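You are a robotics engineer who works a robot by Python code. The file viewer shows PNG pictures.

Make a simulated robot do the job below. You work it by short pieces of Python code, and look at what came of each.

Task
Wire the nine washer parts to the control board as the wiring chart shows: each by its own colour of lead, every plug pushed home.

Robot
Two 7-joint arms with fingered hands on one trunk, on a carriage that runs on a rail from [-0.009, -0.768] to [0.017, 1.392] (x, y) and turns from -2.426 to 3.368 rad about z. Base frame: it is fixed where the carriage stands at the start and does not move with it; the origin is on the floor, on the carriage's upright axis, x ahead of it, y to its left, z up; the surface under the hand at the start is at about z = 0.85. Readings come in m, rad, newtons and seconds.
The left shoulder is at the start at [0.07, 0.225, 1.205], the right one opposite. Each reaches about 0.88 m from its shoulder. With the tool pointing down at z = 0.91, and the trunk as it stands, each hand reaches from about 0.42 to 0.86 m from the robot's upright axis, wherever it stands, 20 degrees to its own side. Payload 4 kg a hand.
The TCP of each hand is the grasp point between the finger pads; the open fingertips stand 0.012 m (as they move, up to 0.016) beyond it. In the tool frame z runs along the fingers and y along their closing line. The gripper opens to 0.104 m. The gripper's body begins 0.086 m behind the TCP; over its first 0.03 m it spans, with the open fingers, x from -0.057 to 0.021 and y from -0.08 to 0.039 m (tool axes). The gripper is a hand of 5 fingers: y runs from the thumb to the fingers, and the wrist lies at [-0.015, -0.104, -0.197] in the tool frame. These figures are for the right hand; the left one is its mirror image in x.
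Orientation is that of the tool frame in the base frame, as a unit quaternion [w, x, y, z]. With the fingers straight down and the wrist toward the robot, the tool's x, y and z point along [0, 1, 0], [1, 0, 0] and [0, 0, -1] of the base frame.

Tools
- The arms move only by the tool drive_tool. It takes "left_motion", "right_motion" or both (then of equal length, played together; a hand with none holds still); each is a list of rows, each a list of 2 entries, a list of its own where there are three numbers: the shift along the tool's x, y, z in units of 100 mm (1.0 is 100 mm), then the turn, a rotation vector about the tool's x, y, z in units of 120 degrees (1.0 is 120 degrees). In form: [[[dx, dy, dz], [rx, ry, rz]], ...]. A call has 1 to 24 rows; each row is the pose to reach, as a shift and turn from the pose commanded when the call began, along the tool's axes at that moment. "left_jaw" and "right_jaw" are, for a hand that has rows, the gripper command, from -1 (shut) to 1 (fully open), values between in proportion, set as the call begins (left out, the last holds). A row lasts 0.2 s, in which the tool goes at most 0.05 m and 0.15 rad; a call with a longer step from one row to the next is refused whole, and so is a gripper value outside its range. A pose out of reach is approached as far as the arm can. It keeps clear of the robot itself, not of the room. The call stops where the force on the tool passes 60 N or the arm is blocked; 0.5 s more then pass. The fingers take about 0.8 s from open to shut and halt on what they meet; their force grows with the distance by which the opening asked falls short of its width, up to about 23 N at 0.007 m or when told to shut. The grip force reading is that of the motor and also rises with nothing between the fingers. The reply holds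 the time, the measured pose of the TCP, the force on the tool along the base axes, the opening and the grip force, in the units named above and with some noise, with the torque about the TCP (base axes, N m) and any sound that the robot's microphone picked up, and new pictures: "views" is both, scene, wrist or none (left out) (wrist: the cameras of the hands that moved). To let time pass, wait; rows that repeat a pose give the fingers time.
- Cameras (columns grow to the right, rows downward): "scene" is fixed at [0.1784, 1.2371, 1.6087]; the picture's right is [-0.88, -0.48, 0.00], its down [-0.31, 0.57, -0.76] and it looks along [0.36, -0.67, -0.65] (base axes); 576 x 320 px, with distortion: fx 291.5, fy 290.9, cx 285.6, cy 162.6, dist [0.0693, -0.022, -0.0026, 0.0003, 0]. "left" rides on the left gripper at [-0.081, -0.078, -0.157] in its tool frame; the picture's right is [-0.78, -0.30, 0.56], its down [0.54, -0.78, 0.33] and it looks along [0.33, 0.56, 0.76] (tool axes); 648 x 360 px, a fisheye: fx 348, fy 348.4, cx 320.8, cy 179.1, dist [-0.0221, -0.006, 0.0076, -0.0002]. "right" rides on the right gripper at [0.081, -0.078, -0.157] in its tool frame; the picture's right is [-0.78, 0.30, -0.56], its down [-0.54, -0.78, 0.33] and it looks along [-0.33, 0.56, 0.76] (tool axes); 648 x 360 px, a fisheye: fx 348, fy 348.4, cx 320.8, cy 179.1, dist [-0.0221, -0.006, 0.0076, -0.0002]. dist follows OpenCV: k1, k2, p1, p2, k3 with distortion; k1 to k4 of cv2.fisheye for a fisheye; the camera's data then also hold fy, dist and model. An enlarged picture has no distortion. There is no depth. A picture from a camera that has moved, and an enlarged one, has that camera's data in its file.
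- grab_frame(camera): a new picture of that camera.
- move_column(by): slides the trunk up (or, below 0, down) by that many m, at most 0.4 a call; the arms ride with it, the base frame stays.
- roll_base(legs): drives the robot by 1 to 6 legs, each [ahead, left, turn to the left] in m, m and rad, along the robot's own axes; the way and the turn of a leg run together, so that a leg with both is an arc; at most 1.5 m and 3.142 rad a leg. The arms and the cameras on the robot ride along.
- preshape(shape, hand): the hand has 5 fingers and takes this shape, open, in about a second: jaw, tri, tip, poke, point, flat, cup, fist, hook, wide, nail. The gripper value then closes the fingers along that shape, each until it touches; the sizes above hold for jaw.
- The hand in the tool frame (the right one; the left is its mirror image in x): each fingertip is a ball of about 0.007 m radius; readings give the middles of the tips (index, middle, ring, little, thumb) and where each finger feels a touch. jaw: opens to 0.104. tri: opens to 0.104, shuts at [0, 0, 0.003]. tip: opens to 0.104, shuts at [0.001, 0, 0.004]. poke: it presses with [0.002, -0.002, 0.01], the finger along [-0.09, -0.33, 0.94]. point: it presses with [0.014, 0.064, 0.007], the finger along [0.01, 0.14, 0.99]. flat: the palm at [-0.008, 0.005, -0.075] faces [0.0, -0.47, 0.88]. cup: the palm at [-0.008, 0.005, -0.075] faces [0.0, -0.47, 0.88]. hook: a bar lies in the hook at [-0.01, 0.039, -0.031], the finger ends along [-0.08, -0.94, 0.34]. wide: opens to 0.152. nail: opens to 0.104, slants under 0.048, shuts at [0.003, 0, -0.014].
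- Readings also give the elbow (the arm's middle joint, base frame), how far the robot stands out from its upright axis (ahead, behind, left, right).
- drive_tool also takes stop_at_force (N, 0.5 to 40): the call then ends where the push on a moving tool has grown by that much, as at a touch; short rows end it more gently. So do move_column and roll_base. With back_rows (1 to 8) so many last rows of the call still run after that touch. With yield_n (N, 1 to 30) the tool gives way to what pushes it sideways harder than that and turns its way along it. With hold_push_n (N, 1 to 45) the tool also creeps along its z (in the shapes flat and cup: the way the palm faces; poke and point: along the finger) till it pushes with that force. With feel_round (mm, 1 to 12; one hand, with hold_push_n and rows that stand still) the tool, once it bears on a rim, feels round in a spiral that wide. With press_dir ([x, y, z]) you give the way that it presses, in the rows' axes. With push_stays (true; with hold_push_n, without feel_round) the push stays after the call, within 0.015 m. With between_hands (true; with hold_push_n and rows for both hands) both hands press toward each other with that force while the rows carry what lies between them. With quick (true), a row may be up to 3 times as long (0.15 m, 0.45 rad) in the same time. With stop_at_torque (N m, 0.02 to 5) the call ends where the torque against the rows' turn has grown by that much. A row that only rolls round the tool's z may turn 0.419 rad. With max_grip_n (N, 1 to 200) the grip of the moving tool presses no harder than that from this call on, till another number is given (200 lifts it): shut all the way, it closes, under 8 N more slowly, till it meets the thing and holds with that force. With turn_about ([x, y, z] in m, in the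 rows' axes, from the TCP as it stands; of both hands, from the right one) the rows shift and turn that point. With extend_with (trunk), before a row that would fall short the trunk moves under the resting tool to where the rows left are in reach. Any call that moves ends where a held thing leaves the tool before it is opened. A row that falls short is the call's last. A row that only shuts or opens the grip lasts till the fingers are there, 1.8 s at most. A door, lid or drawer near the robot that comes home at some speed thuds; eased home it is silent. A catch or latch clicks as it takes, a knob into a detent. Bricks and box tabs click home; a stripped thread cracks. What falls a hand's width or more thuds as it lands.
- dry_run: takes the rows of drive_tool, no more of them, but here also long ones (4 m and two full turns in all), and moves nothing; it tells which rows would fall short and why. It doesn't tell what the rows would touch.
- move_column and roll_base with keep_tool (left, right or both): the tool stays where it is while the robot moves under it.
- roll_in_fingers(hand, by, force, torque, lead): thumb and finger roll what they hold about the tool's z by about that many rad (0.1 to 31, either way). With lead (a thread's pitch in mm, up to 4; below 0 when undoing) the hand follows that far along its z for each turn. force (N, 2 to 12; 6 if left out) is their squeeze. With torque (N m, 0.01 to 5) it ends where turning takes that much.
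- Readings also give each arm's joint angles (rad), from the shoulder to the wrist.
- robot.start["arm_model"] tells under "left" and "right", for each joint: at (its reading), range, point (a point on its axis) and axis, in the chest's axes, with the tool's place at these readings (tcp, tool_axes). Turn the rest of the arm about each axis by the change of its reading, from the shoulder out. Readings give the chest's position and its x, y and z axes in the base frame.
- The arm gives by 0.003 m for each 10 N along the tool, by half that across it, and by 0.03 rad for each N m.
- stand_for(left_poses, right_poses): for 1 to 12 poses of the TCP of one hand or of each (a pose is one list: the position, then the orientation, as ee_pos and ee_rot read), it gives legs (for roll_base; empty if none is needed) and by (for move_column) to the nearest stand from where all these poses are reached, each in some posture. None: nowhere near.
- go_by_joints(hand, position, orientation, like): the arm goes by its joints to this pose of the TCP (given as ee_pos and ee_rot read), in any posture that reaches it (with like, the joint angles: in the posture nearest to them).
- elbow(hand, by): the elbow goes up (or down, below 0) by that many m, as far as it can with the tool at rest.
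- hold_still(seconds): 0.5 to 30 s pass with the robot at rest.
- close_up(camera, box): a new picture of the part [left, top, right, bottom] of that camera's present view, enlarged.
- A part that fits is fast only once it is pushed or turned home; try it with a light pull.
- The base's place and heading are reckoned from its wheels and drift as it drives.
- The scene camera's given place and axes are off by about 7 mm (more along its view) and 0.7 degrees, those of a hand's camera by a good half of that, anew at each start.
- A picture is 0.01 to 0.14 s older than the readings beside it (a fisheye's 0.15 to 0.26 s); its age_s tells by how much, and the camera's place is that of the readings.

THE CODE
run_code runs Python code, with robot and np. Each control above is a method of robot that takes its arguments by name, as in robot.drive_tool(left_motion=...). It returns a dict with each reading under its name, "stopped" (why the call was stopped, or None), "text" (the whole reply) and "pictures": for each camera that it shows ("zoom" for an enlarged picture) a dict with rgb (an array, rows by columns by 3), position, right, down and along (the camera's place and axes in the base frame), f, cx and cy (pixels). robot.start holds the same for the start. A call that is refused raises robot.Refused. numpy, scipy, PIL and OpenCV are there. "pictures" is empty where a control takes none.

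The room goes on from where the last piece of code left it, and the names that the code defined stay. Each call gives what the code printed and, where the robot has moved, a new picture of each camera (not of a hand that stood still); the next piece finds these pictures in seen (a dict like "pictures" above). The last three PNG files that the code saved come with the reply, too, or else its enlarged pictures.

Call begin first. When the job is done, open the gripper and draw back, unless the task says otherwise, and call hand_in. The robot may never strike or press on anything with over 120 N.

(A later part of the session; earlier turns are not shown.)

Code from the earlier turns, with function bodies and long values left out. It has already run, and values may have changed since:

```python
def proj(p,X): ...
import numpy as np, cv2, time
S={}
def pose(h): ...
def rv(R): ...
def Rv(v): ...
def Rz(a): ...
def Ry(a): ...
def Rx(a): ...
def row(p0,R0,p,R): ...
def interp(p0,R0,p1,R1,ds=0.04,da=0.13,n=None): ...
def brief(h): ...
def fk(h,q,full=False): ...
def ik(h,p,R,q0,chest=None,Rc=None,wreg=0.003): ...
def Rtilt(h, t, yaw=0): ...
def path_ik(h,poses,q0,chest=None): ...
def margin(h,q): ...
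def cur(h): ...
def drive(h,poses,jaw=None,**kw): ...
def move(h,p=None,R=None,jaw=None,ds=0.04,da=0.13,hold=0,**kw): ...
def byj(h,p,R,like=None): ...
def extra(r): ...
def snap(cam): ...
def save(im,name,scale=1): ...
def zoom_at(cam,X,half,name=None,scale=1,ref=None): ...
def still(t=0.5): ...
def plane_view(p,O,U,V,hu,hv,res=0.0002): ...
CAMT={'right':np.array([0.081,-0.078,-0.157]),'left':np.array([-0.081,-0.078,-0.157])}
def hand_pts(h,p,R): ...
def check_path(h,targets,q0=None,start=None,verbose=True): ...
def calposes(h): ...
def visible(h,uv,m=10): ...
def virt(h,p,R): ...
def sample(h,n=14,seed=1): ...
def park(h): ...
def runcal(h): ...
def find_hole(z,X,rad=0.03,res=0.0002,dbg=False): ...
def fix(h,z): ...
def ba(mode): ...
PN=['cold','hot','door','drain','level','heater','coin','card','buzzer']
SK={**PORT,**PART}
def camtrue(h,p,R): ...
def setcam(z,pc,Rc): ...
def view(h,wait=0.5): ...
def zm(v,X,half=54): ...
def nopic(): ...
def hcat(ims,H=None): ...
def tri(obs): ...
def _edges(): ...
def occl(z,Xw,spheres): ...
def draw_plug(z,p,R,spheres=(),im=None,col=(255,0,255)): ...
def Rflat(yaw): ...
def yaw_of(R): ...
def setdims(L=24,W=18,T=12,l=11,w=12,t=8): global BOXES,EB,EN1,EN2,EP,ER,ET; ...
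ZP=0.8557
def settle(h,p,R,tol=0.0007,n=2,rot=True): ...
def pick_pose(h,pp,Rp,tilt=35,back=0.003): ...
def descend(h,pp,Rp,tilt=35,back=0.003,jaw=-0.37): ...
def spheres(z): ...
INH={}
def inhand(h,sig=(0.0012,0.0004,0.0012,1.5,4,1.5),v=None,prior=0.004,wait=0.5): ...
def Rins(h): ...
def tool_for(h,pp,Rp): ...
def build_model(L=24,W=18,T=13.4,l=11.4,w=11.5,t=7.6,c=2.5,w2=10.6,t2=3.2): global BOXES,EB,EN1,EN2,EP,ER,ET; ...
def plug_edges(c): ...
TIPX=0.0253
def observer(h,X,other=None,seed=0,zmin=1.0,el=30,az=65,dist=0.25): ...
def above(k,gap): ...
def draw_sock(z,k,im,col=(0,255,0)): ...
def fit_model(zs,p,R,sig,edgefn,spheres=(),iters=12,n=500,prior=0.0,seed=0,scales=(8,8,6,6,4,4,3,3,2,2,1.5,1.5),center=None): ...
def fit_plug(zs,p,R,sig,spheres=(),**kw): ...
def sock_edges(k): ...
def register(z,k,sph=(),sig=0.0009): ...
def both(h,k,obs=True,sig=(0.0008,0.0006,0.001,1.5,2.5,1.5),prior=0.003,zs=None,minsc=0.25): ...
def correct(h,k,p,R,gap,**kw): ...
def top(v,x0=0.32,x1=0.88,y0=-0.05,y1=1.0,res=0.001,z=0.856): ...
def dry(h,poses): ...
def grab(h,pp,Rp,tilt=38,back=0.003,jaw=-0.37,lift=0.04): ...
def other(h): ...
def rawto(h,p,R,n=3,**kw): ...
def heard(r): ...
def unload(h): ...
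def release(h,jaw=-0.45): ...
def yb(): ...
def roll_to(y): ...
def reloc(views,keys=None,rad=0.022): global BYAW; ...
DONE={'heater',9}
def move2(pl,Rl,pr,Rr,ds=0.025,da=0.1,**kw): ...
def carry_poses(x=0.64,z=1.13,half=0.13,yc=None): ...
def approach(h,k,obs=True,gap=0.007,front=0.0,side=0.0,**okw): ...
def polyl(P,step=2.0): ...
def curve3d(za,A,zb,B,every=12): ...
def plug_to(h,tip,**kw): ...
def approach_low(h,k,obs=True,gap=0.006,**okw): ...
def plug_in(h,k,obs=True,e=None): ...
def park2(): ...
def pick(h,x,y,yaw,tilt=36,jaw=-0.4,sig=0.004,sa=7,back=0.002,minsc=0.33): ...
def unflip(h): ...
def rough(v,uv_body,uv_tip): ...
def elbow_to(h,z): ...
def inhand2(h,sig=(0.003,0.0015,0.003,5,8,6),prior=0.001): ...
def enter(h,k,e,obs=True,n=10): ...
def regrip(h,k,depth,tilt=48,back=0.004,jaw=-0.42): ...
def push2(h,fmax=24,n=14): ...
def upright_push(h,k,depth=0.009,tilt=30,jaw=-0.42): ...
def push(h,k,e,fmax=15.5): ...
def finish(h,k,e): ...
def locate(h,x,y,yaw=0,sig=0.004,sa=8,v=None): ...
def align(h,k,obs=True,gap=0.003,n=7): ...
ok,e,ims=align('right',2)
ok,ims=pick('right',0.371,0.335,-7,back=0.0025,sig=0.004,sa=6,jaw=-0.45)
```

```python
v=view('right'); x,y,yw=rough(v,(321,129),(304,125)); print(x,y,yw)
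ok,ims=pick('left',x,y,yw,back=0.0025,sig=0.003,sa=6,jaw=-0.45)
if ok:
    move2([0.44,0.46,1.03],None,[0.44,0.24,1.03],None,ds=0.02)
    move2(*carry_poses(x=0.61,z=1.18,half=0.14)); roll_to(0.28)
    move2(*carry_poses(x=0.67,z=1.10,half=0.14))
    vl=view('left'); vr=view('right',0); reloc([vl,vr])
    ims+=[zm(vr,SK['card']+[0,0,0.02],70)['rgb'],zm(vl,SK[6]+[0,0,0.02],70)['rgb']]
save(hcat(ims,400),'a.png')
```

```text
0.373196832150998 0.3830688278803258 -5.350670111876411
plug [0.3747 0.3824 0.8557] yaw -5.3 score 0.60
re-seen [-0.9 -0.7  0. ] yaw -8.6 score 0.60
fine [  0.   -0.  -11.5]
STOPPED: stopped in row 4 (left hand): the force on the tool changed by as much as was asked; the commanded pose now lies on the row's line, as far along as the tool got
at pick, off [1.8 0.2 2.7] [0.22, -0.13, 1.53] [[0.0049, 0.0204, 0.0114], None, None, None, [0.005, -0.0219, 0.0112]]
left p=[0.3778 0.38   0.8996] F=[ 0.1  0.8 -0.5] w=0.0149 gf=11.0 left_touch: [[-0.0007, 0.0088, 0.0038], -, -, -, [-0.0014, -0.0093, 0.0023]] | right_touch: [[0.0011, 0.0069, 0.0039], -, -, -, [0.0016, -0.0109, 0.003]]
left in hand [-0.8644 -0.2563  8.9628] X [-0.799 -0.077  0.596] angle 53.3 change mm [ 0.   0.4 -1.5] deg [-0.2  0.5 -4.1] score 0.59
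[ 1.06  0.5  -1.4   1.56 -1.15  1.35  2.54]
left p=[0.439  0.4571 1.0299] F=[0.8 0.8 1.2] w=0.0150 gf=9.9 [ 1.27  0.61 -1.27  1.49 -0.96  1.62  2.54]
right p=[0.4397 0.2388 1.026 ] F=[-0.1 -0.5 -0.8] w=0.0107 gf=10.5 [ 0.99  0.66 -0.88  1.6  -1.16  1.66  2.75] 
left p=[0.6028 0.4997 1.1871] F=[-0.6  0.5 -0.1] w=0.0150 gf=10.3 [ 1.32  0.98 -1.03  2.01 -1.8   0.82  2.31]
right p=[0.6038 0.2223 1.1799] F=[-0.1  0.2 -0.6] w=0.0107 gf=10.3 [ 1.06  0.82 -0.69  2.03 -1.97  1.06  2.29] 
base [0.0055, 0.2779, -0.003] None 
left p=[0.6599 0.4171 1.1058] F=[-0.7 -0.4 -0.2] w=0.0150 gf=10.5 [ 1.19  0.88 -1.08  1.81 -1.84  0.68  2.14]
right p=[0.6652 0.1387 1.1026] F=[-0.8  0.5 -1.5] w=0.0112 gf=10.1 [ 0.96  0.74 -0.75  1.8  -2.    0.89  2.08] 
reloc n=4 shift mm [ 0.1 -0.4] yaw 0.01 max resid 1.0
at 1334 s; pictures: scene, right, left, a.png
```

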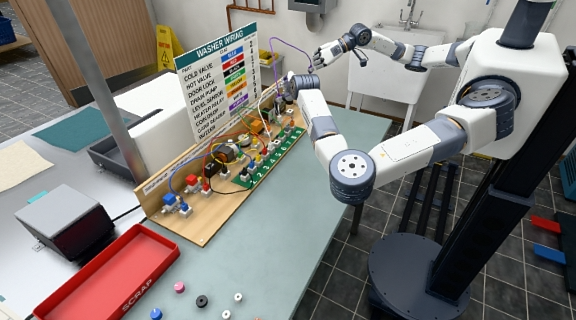

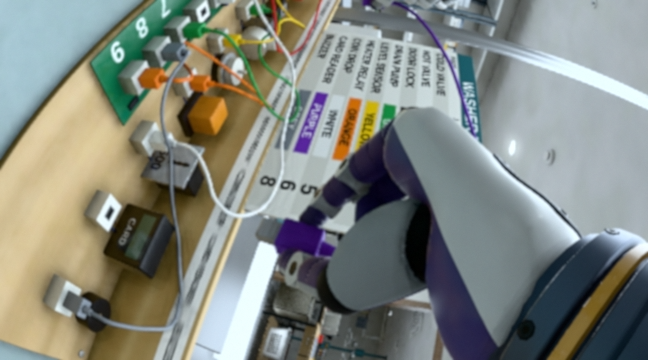

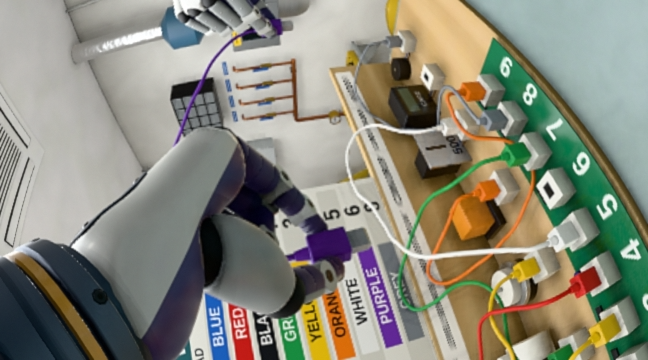

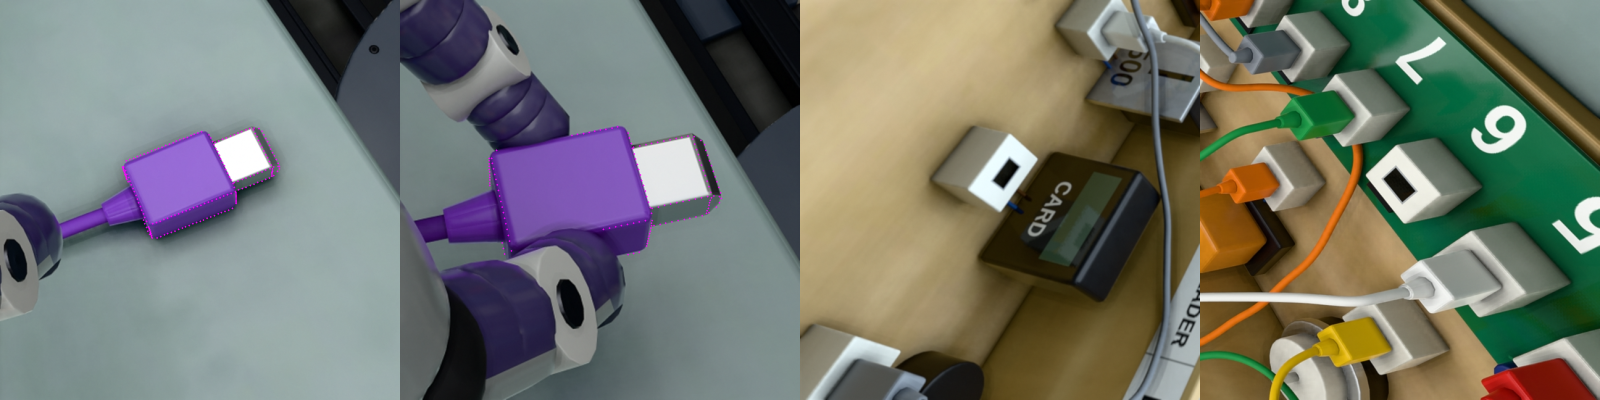

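```python
MULTI=(0,-0.0013)
approach('right','card',front=0.025)
ok,e,ims=align('right','card'); print(ok); save(hcat(ims,450),'b.png')
MULTI=(0,)
if ok: sn,ims=plug_in('right','card',e=e); save(hcat(ims,400),'a.png')
```

```text
right in hand [ 0.8378 -0.5567  8.4925] X [ 0.815 -0.004  0.579] angle 54.6 change mm [ 0.6 -0.1 -0.5] deg [ 1.  -0.7 -3.1] score 0.56
right in hand [ 0.9504 -0.6383  8.3939] X [0.816 0.008 0.578] angle 54.7 change mm [0.  0.1 0.1] deg [ 1.2 -0.1 -0.7] score 0.57
right p=[0.757  0.1448 0.9223] F=[ 0.7 -0.8  0.3] w=0.0108 gf=10.5 [0.873, 0.499, -0.88, 1.22, -1.798, 0.586, 1.47]
  view 0 socket off [-0.3  1.1  0.5] score 0.69
  view 1 socket off [0.5 0.1 0.3] score 0.66
right a [ 1.5 -1.4  6.8] angle 55.9 tip-socket mm [-1.7 -4.1  7.5] rot err [ 0.4  1.2 -1.6] score 0.52
  view 0 socket off [-0.1  0.4  0.1] score 0.67
  view 1 socket off [ 0.4 -0.1  0.5] score 0.59
right a [ 1.6 -1.4  6.7] angle 55.3 tip-socket mm [0.2 0.1 4. ] rot err [ 0.   0.6 -1.7] score 0.46
True
  view 0 socket off [-0.4  0.5 -0.5] score 0.52
  view 1 socket off [ 0.4 -0.   0.3] score 0.46
right a [ 1.5 -1.5  6.6] angle 55.9 tip-socket mm [-0.6  0.5 -0. ] rot err [ 0.3  1.2 -1. ] score 0.52
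   F [ 0.27  0.12 -0.08]
  view 0 socket off [-0.4  0.5 -0.6] score 0.48
  view 1 socket off [0.3 0.1 0.1] score 0.46
right a [ 1.5 -1.5  6.4] angle 54.1 tip-socket mm [ 0.7 -0.1 -2.6] rot err [-0.  -0.7 -1.5] score 0.43
   F [ 0.11 -0.15  0.78]
  view 0 socket off [-0.2  0.3 -0.3] score 0.46
  view 1 socket off [0.3 0.1 0.1] score 0.40
right a [ 0.3 -1.3  6.4] angle 54.0 tip-socket mm [-0.4 -0.1 -3.8] rot err [-2.1 -0.8 -0.7] score 0.38
   F [ 0.13 -0.46  2.15]
7.8mm [-0.5 -0.4  3.7] ; 7.1mm [-0.4 -0.9  4.7] ; 8.6mm [-0.1 -0.4  6.6] ; 9.5mm [-1.2  0.3  9.3] ; 13.2mm [-0.6  0.8  9.3] heard: snap; 13.4mm [ 0.2 -0.5 10.4] 
released right p=[0.7292 0.1491 0.9234] F=[0.3 0.  0. ] w=0.0297 gf=0.1
at 1366 s; pictures: scene, right, left, b.png, a.png
```

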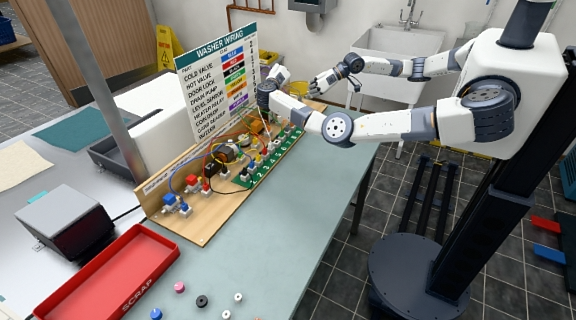

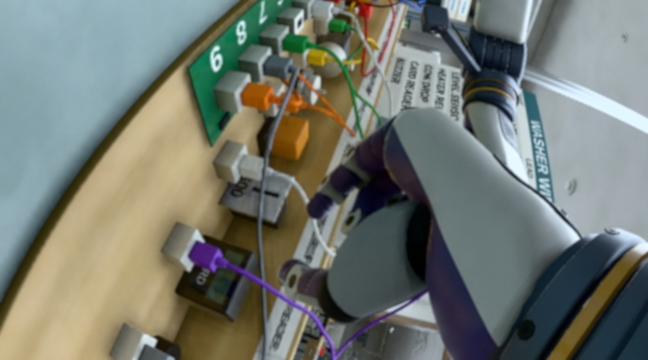

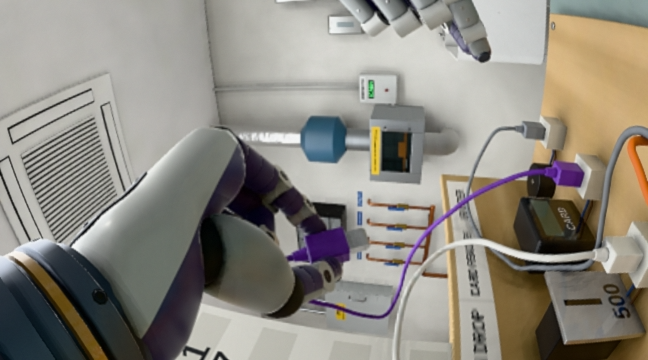

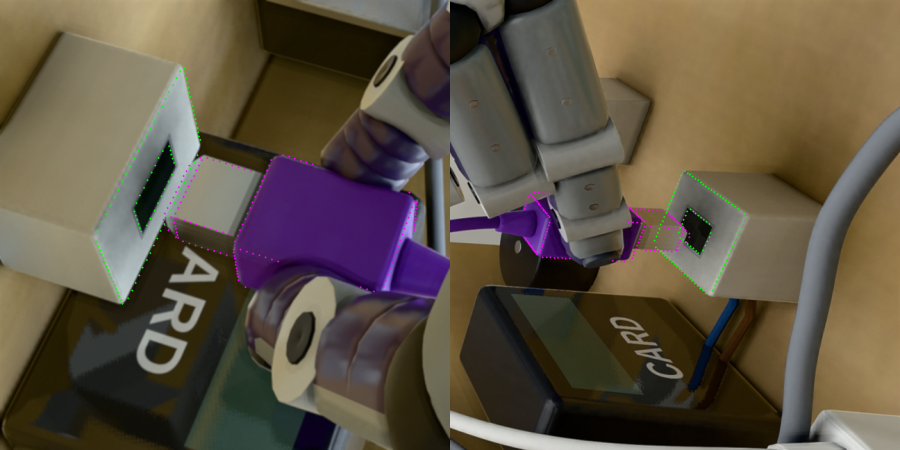

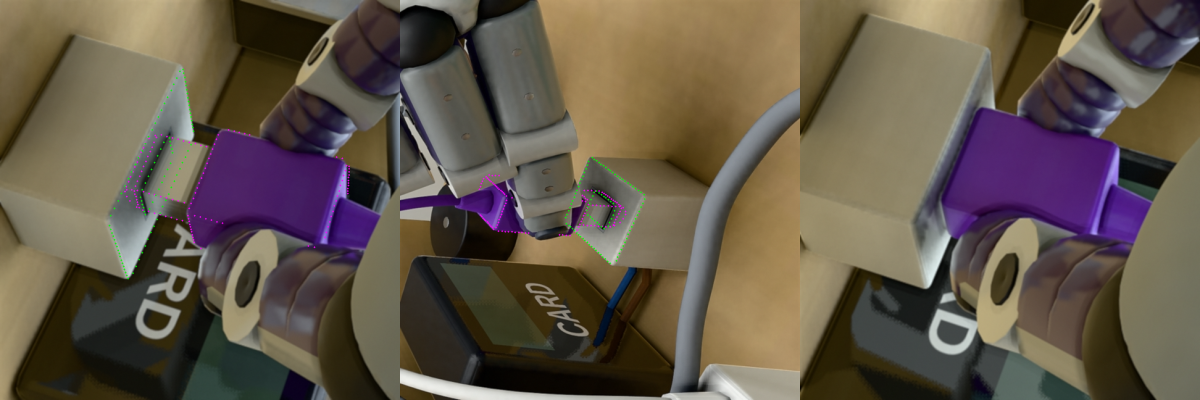

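```python
move('right',[0.60,0.13,1.08],Rtilt('right',35,20))
p,R=tool_for('left',np.array([0.70,0.39,1.08]),Rins('left')); move('left',p,R,ds=0.025,da=0.1)
MULTI=(0,-0.0013)
approach('left',6,front=0.035)
ok,e,ims=align('left',6); print(ok); save(hcat(ims,500),'a.png')
```

```text
left in hand [-1.1356 -0.0236  8.7927] X [-0.852 -0.043  0.522] angle 58.5 change mm [0.1 0.2 0.3] deg [-1.5 -5.2  1.9] score 0.58
left in hand [-1.1148 -0.0812  8.7998] X [-0.854 -0.041  0.518] angle 58.8 change mm [-0.  -0.1 -0. ] deg [-1.3 -0.3  0.1] score 0.59
left p=[0.6838 0.4012 0.9272] F=[0.2 0.2 0.1] w=0.0135 gf=10.3 [1.115, 0.789, -1.499, 1.564, -1.963, 0.148, 2.026]
  view 0 socket off [-0.2 -0.5  0.1] score 0.58
  view 1 socket off [-0.5  0.6  0.6] score 0.52
left a [-1.3 -0.9  7.3] angle 57.5 tip-socket mm [-0.2 -1.4  7.1] rot err [ 0.7 -1.3  0.3] score 0.54
  view 0 socket off [-0.1  0.  -0.3] score 0.53
  view 1 socket off [-0.3  0.5  0.4] score 0.56
left a [-1.9 -0.8  7.4] angle 57.6 tip-socket mm [0.1 0.2 3. ] rot err [-0.2 -1.2  1. ] score 0.55
True
at 1382 s; pictures: scene, right, left, a.png
```

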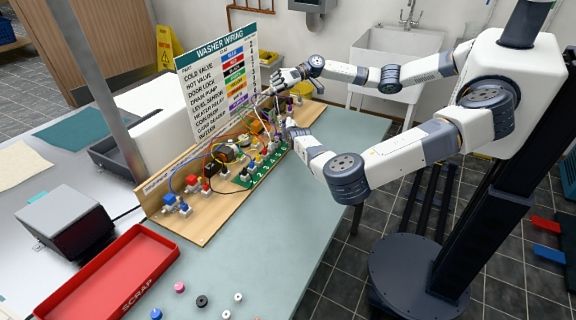

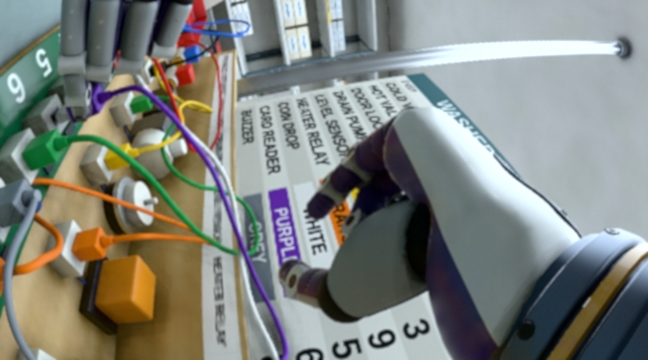

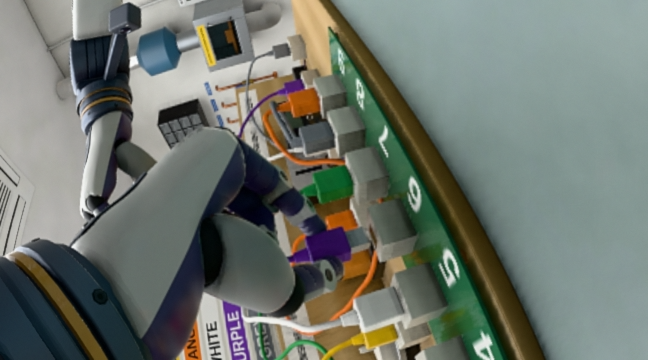

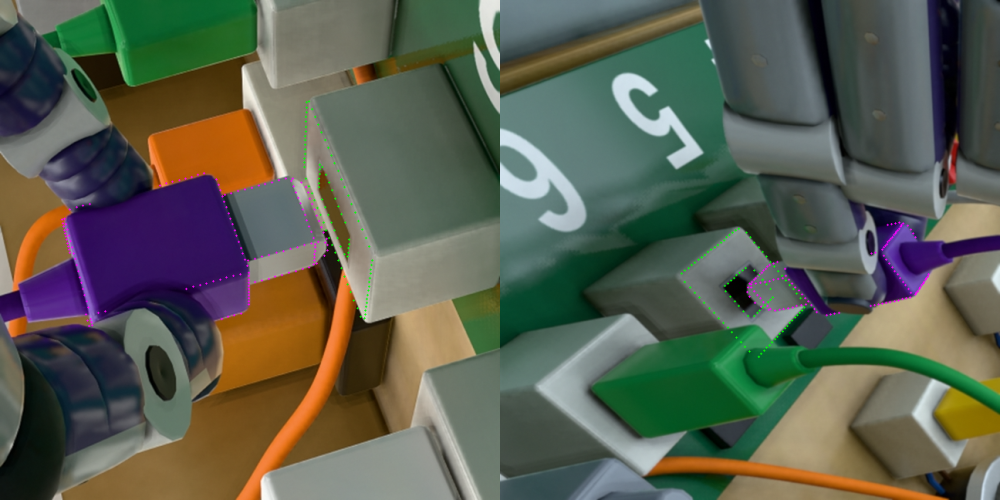

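```python
MULTI=(0,)
sn,ims=plug_in('left',6,e=e); save(hcat(ims,400),'a.png'); print(sn,len(DONE))
```

```text
view 0 socket off [-0.1 -0.3  0.1] score 0.44
  view 1 socket off [-0.5  0.5  0.4] score 0.56
left a [-2. -1.  7.] angle 57.8 tip-socket mm [0.1 0.3 0.7] rot err [-0.8 -0.8  1.2] score 0.54
   F [ 0.37  0.38 -0.48]
  view 0 socket off [ 0.1  0.4 -0.6] score 0.33
  view 1 socket off [-0.7  0.4  0.2] score 0.37
left a [-1.7 -0.9  7.1] angle 57.9 tip-socket mm [ 0.1  0.7 -1.7] rot err [ 0.8 -0.9  1.1] score 0.53
   F [-0.33  0.44  0.42]
  view 0 socket off [-0.4 -1.4  1.9] score 0.37
  view 1 socket off [-0.1  0.2  0.3] score 0.33
left a [-0.4 -0.   8. ] angle 56.2 tip-socket mm [ 0.3  1.8 -6.7] rot err [-1.6 -2.4  1.6] score 0.36
   F [-0.31 -0.34  1.84]
7.6mm [-0.8  0.1  3.4] ; 9.5mm [-0.7  0.6  4.3] ; 11.4mm [-0.7  0.2  7.1] ; 12.4mm [-0.2  0.4  9.5] ; 13.8mm [ 0.8  0.5 12.4] ; 18.1mm [ 0.5  0.2 11.3] heard: snap; 18.3mm [ 1.3 -0.  12.6] 
released left p=[0.657  0.4038 0.9286] F=[ 0.  -0.3 -0.2] w=0.0286 gf=0.1 
True 18
at 1403 s; pictures: scene, left, a.png
```

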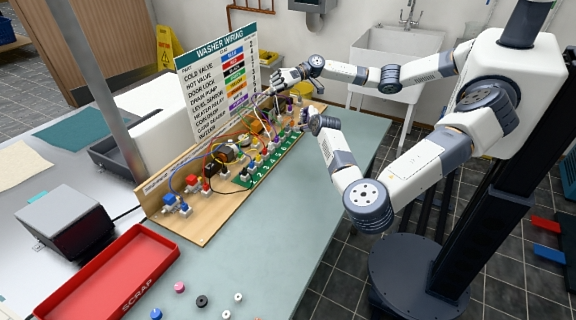

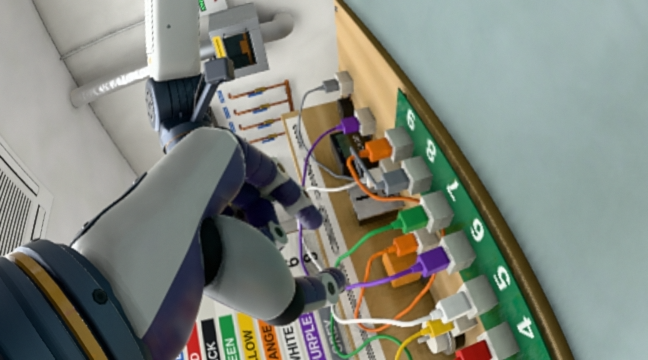

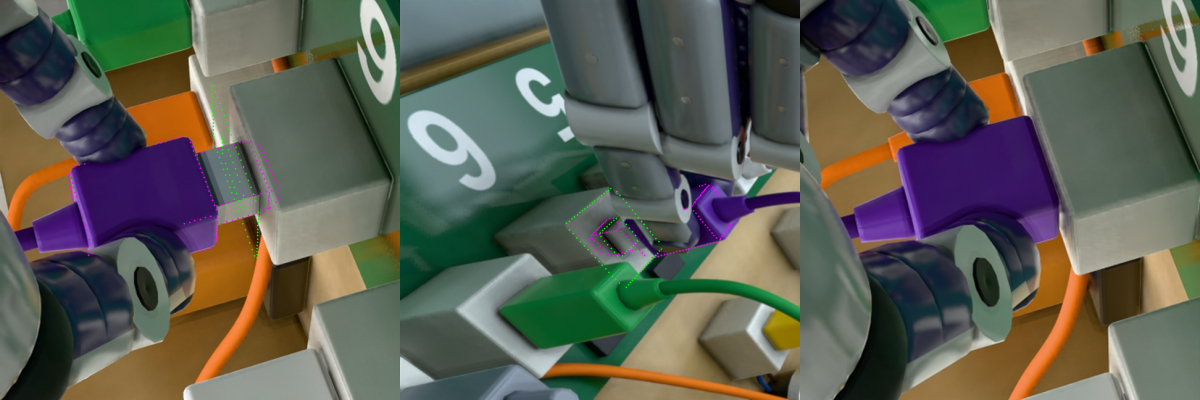

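```python
move('right',[0.58,0.2,1.13],Rtilt('right',30,20)); park2(); unflip('left'); unflip('right')
roll_to(0.47)
def tile(v,k):
    X=SK[k]+[0,0,0.01]; z=zm(v,X,54); d=X-z['position']; d/=np.linalg.norm(d); u=np.cross(d,[0,0,1]); u/=np.linalg.norm(u); w=np.cross(d,u)
    im=np.ascontiguousarray(plane_view(z,X,u,w,0.02,0.028,0.00025)); cv2.putText(im,str(k),(4,18),0,0.6,(255,255,0),2); return im
T={}
for h,y,ks in(('right',0.09,['buzzer','card']),('right',0.24,['coin',9,8,'heater']),('right',0.40,[7,6,5,'level']),('left',0.53,[4,3,'drain']),('left',0.65,[2,1,'door']),('left',0.82,['hot','cold'])):
    s=1 if h=='right' else -1
    if h=='left' and y==0.53: park('right')
    R=Rtilt(h,42,-s*20); c=np.array([0.44,y,1.0]); p=c-R@CAMT[h]; H=hand_pts(h,p,R); print(h,p,H[:,2].min(),H[:,0].max())
    move(h,p,R); v=view(h)
    for k in ks: T[k]=tile(v,k); print(k,proj(v,SK[k])[0].round(),visible(h,proj(v,SK[k]))[0],end='; ')
park('left')
save(np.vstack([np.hstack([T[k] for k in PN]),np.hstack([T[k] for k in range(1,10)])]),'a.png',1.2)
```

```text
left p=[0.4523 0.6408 1.1275] F=[-0.4  0.6  0.7] w=0.0285 gf=0.1 [ 1.24  1.42 -0.94  1.79 -1.    1.49  1.94]
right p=[ 0.451  -0.0819  1.128 ] F=[ 0.8 -0.3  0.6] w=0.0297 gf=0.0 [ 1.05  1.39 -0.7   1.81 -1.04  1.52  1.98] 
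base [0.0048, 0.4608, 0.002] None 
right [0.622  0.1068 0.9375] 0.928608103609388 0.6503316499385479
buzzer [293. 310.] True; card [316. 211.] False; right [0.622  0.2568 0.9375] 0.928608103609388 0.6503316499385479
coin [306. 263.] False; 9 [287. 229.] False; 8 [301. 175.] True; heater [328. 167.] False; right [0.622  0.4168 0.9375] 0.928608103609388 0.6503316499385479
7 [262. 316.] True; 6 [275. 261.] False; 5 [289. 205.] False; level [312. 224.] False; left [0.622  0.5132 0.9375] 0.928608103609388 0.6503316499385479
4 [341. 228.] False; 3 [353. 282.] False; drain [332. 294.] False; left [0.622  0.6332 0.9375] 0.928608103609388 0.6503316499385479
OFF by [ 0.0059 -0.0011 -0.0029] [-0.0011  0.0024  0.0033]
2 [333. 190.] True; 1 [345. 243.] False; door [327. 272.] False; left [0.622  0.8032 0.9375] 0.928608103609388 0.6503316499385479
hot [314. 206.] False; cold [334. 298.] False; OFF by [-0.0055  0.0011  0.0041] [ 0.0002 -0.0057 -0.002 ]
at 1431 s; pictures: scene, right, left, a.png
```

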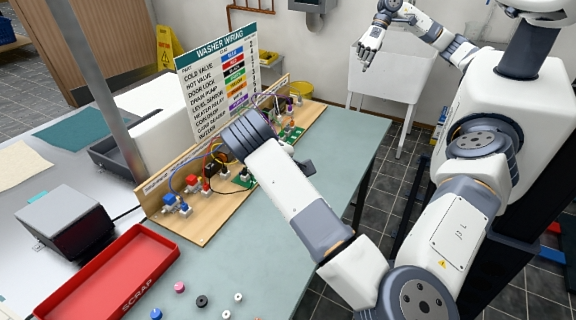

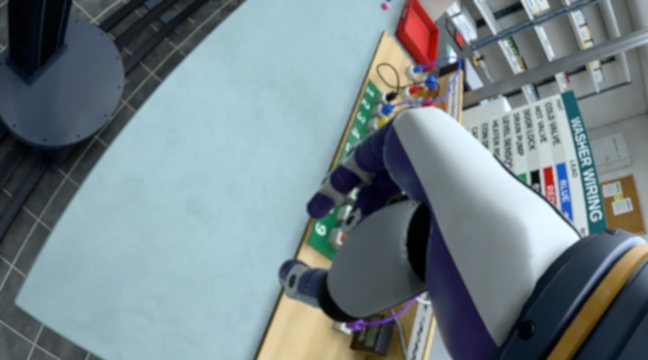

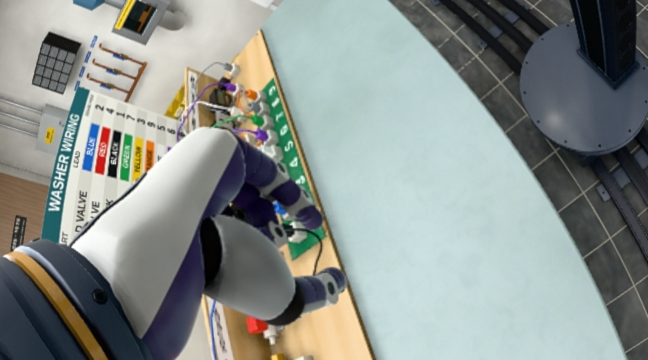

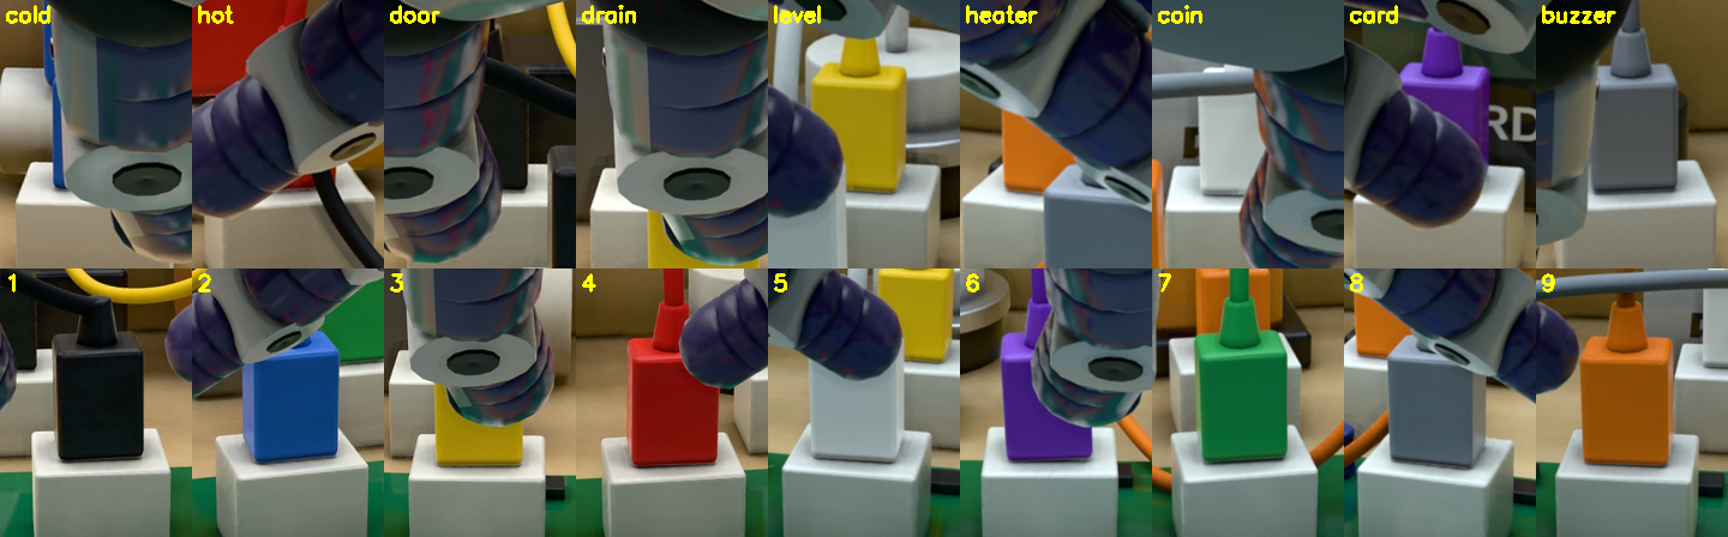

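```python
for h,y,ks in(('right',0.12,['buzzer','card']),('right',0.28,['coin','heater']),('right',0.46,['level','drain']),('left',0.72,['door','hot','cold'])):
    s=1 if h=='right' else -1
    if h=='left': park('right')
    R=Rtilt(h,60,-s*20); c=np.array([0.45,y,1.03]); p=c-R@CAMT[h]
    move(h,p,R); v=view(h)
    for k in ks: T[k]=tile(v,k)
    if y==0.28:
        X=np.array([0.90,0.45,1.10]); print(proj(v,X))
park('left')
save(np.hstack([T[k] for k in PN]),'a.png',1.2)
# chart, face on, from the start picture of the scene camera and a fresh left view
move('left',[0.45,0.9,1.15],Rtilt('left',10,-10)); v=view('left'); X=np.array([0.885,0.45,1.10]); z=zm(v,X,110)
save(plane_view(z,X,[0,-1,0],[0,0,-1],0.26,0.19,0.0007),'b.png')
```

```text
[[408.8365 163.312 ]]
OFF by [ 0.0011 -0.1243  0.0011] [0.004  0.0011 0.0032]
at 1448 s; pictures: scene, left, a.png, b.png
```

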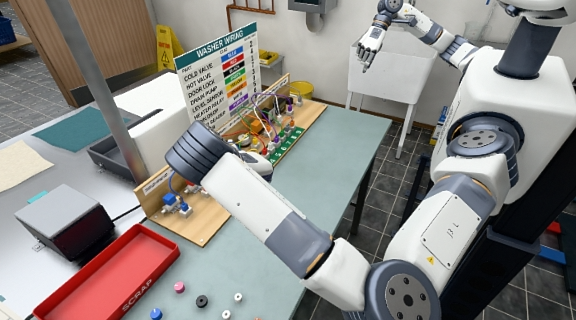

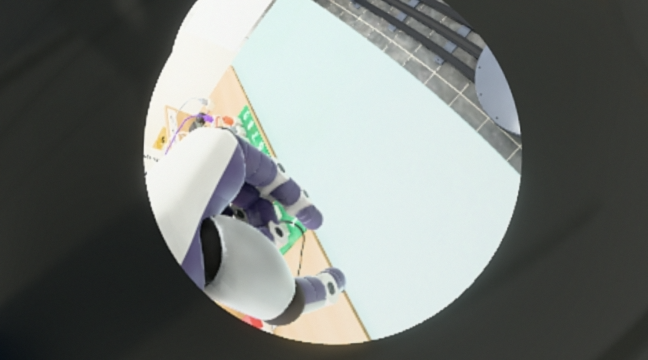

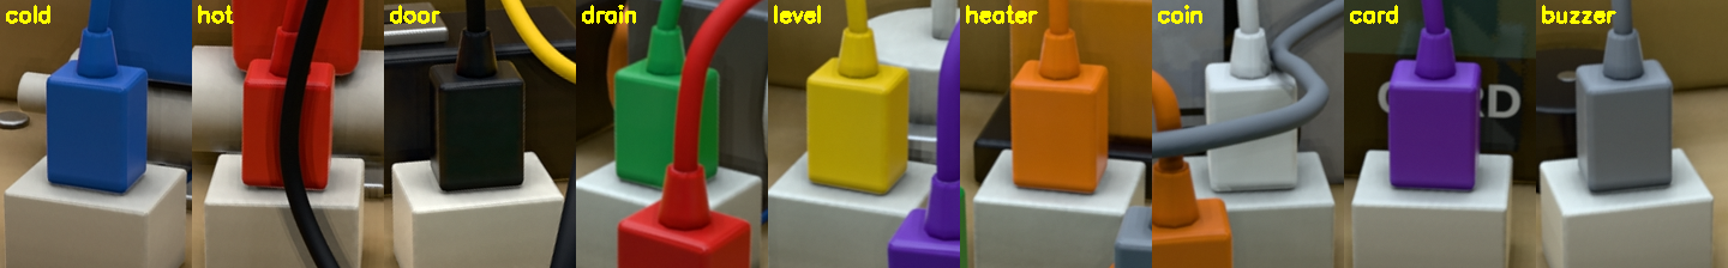

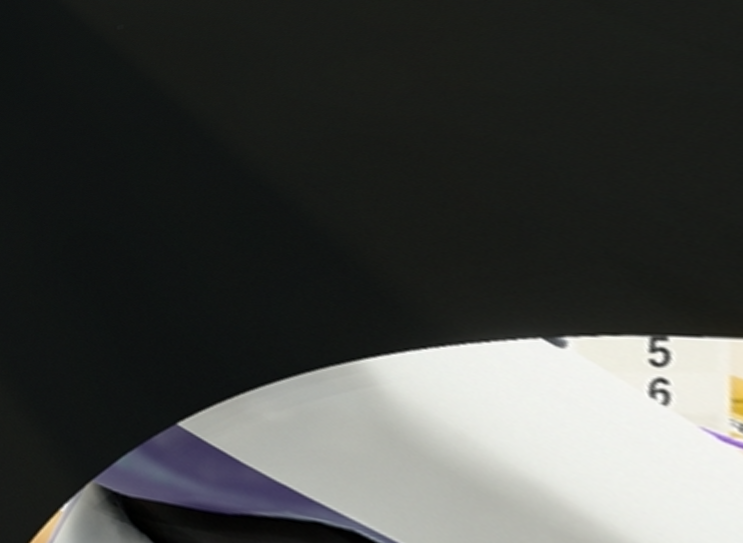

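```python
r = robot.hold_still(seconds=1.0)
print(r['text'])
f = robot.grab_frame(camera='scene')
from PIL import Image
Image.fromarray(f['pictures']['scene']['rgb']).resize((1152,640)).save('scene_now.png')
f = robot.grab_frame(camera='left')
Image.fromarray(f['pictures']['left']['rgb']).save('left_now.png')
f = robot.grab_frame(camera='right')
Image.fromarray(f['pictures']['right']['rgb']).save('right_now.png')
```

```text
time_s: 1449.3
left_ee_pos: [0.4513, 0.9004, 1.1482]
left_ee_rot: [0.009, 0.993, -0.084, 0.085]
left_wrist_force: [-0.1, 0.5, 0.2]
left_mean force: [-0.07, -0.1, 0.0]
left_moment: [0.01, 0.01, 0.01]
left_gripper_width: 0.0285
left_finger_force: 0.0
left_shape: tip
left_fingertips: [[-0.0003, 0.0198, 0.0045], [0.0084, -0.0041, -0.0476], [0.0245, -0.0062, -0.0554], [0.0356, -0.0091, -0.0622], [-0.0009, -0.0211, 0.0019]]
left_joint angles: [1.089, 1.335, -0.635, 1.522, -1.028, 1.838, 1.695]
left_elbow: [0.1614, 1.0152, 1.2066]
right_ee_pos: [0.4494, 0.0992, 1.1305]
right_ee_rot: [0.085, 0.002, 0.996, 0.002]
right_wrist_force: [-0.3, 0.2, -0.6]
right_mean force: [0.33, 0.13, -0.19]
right_moment: [0.02, -0.01, 0.04]
right_gripper_width: 0.0297
right_finger_force: 0.0
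right_shape: tip
right_fingertips: [[0.0, 0.021, 0.004], [-0.0082, -0.0033, -0.0467], [-0.0252, -0.0076, -0.0555], [-0.0364, -0.0077, -0.0624], [-0.0005, -0.0206, 0.0036]]
right_joint angles: [0.749, 1.274, -0.286, 1.806, -1.141, 1.66, 2.046]
right_elbow: [0.1643, -0.0855, 1.1686]
trunk travel left (down, up): [-0.73, 0.21]
robot x, y, heading: [0.0048, 0.4609, 0.002]
stands out: [0.497, 0.228, 1.15, 1.453]
chest position: [0.0047, 0.4631, 1.2344]
chest axes: [[1.0, 0.0025, 0.0], [-0.0025, 1.0, 0.0], [0.0, 0.0, 1.0]]
at 1449 s; pictures: scene, scene_now.png, left_now.png, right_now.png
```

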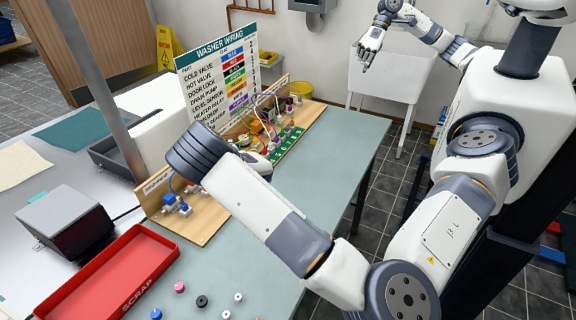

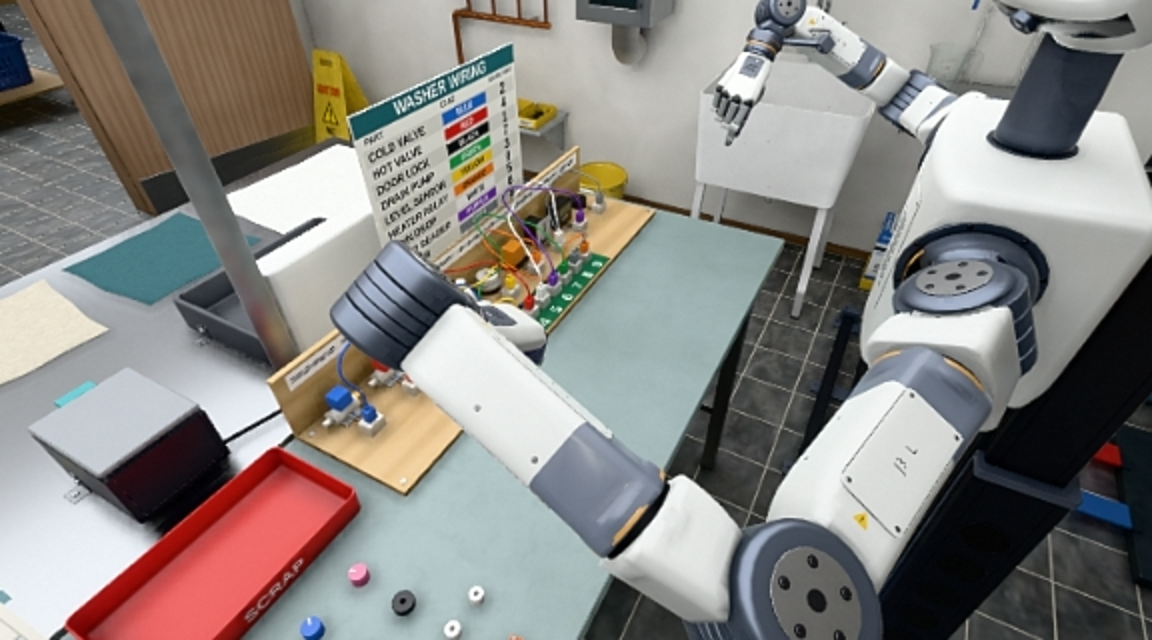

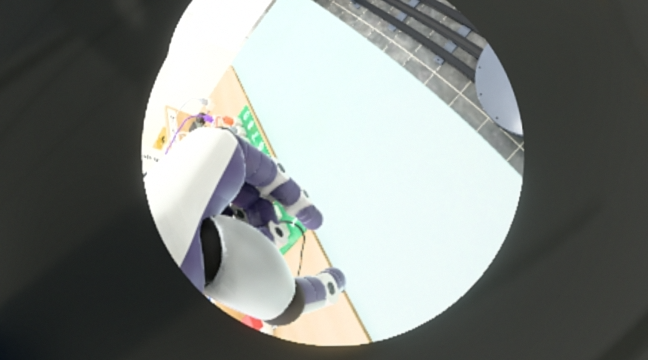

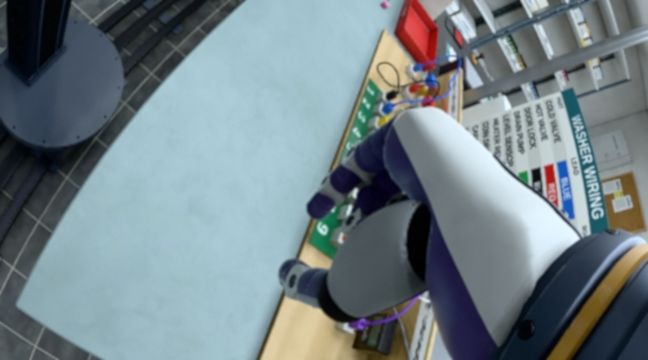

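```python
try:
    r = still(0.5)
except Exception as e:
    print(e)
park('left')
move('left',jaw=1,hold=4)
move('right',jaw=1,hold=4)
r = robot.hold_still(seconds=1.0)
print(r['text'])
```

```text
time_s: 1460.2
left_ee_pos: [0.4522, 0.8189, 1.128]
left_ee_rot: [0.002, 0.996, 0.001, 0.086]
left_wrist_force: [-0.2, -0.7, 1.2]
left_mean force: [0.26, 0.14, -0.06]
left_moment: [0.02, 0.03, -0.02]
left_gripper_width: 0.0927
left_finger_force: 0.0
left_shape: tip
left_fingertips: [[0.0004, 0.0574, 0.0014], [0.0084, -0.0041, -0.0476], [0.0245, -0.0062, -0.0554], [0.0356, -0.0091, -0.0622], [0.0, -0.0599, 0.0015]]
left_joint angles: [1.009, 1.372, -0.653, 1.817, -1.056, 1.529, 2.0]
left_elbow: [0.1496, 1.0183, 1.2053]
right_ee_pos: [0.4494, 0.0992, 1.1305]
right_ee_rot: [0.085, 0.002, 0.996, 0.002]
right_wrist_force: [0.1, 1.1, 0.8]
right_mean force: [-0.02, -0.02, -0.14]
right_moment: [0.01, -0.02, -0.03]
right_gripper_width: 0.1011
right_finger_force: 0.1
right_shape: tip
right_fingertips: [[0.0008, 0.0564, 0.0033], [-0.0082, -0.0033, -0.0467], [-0.0252, -0.0076, -0.0555], [-0.0364, -0.0077, -0.0624], [-0.0007, -0.0584, 0.0019]]
right_joint angles: [0.749, 1.274, -0.286, 1.806, -1.141, 1.66, 2.046]
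right_elbow: [0.1643, -0.0855, 1.1686]
trunk travel left (down, up): [-0.73, 0.21]
robot x, y, heading: [0.0048, 0.4609, 0.002]
stands out: [0.495, 0.228, 1.15, 1.453]
chest position: [0.0048, 0.4631, 1.2344]
chest axes: [[1.0, 0.0025, 0.0], [-0.0025, 1.0, 0.0], [0.0, 0.0, 1.0]]
at 1460 s; pictures: scene, right, left
```

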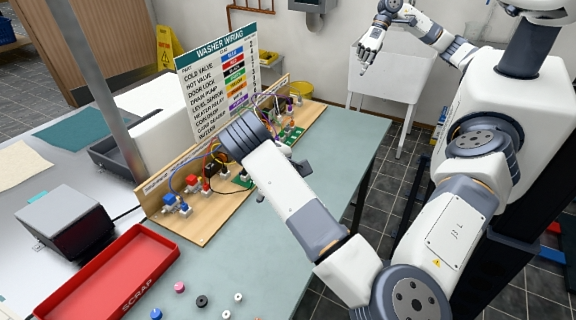

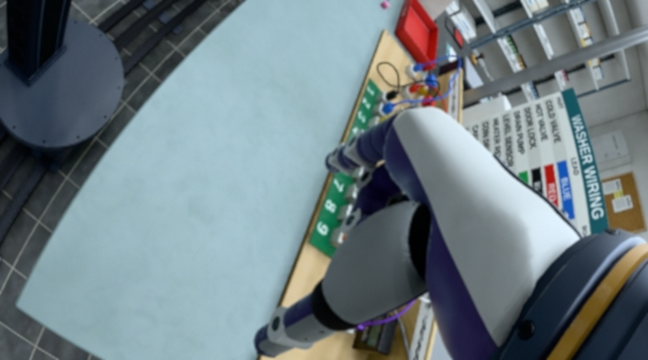

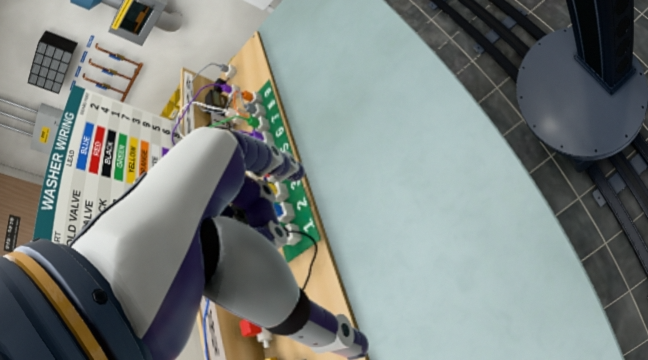

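```python
a = robot.close_up(camera='scene', box=[150,20,330,140])
Image.fromarray(a['pictures']['zoom']['rgb']).save('z1.png')
a = robot.close_up(camera='scene', box=[135,130,305,250])
Image.fromarray(a['pictures']['zoom']['rgb']).save('z2.png')
a = robot.close_up(camera='left', box=[160,30,380,290])
Image.fromarray(a['pictures']['zoom']['rgb']).save('z3.png')
```

```text
at 1463 s; pictures: z1.png, z2.png, z3.png
```

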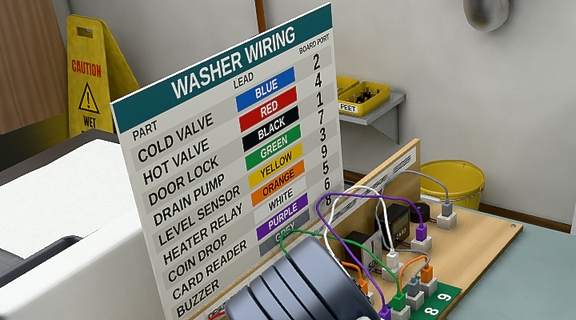

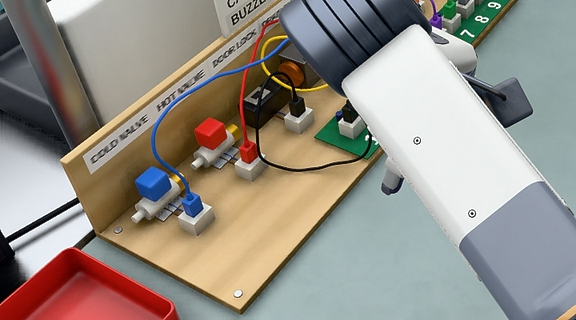

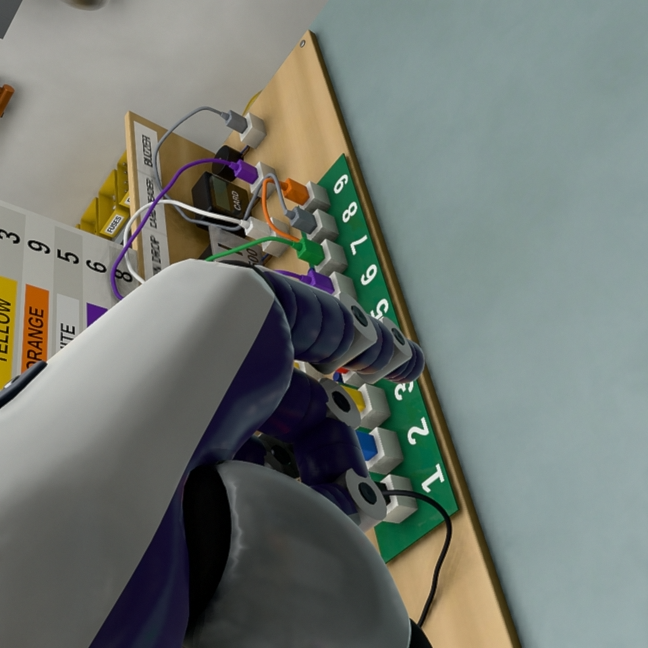

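Request:
hand_in()

```text
Handed in.
```

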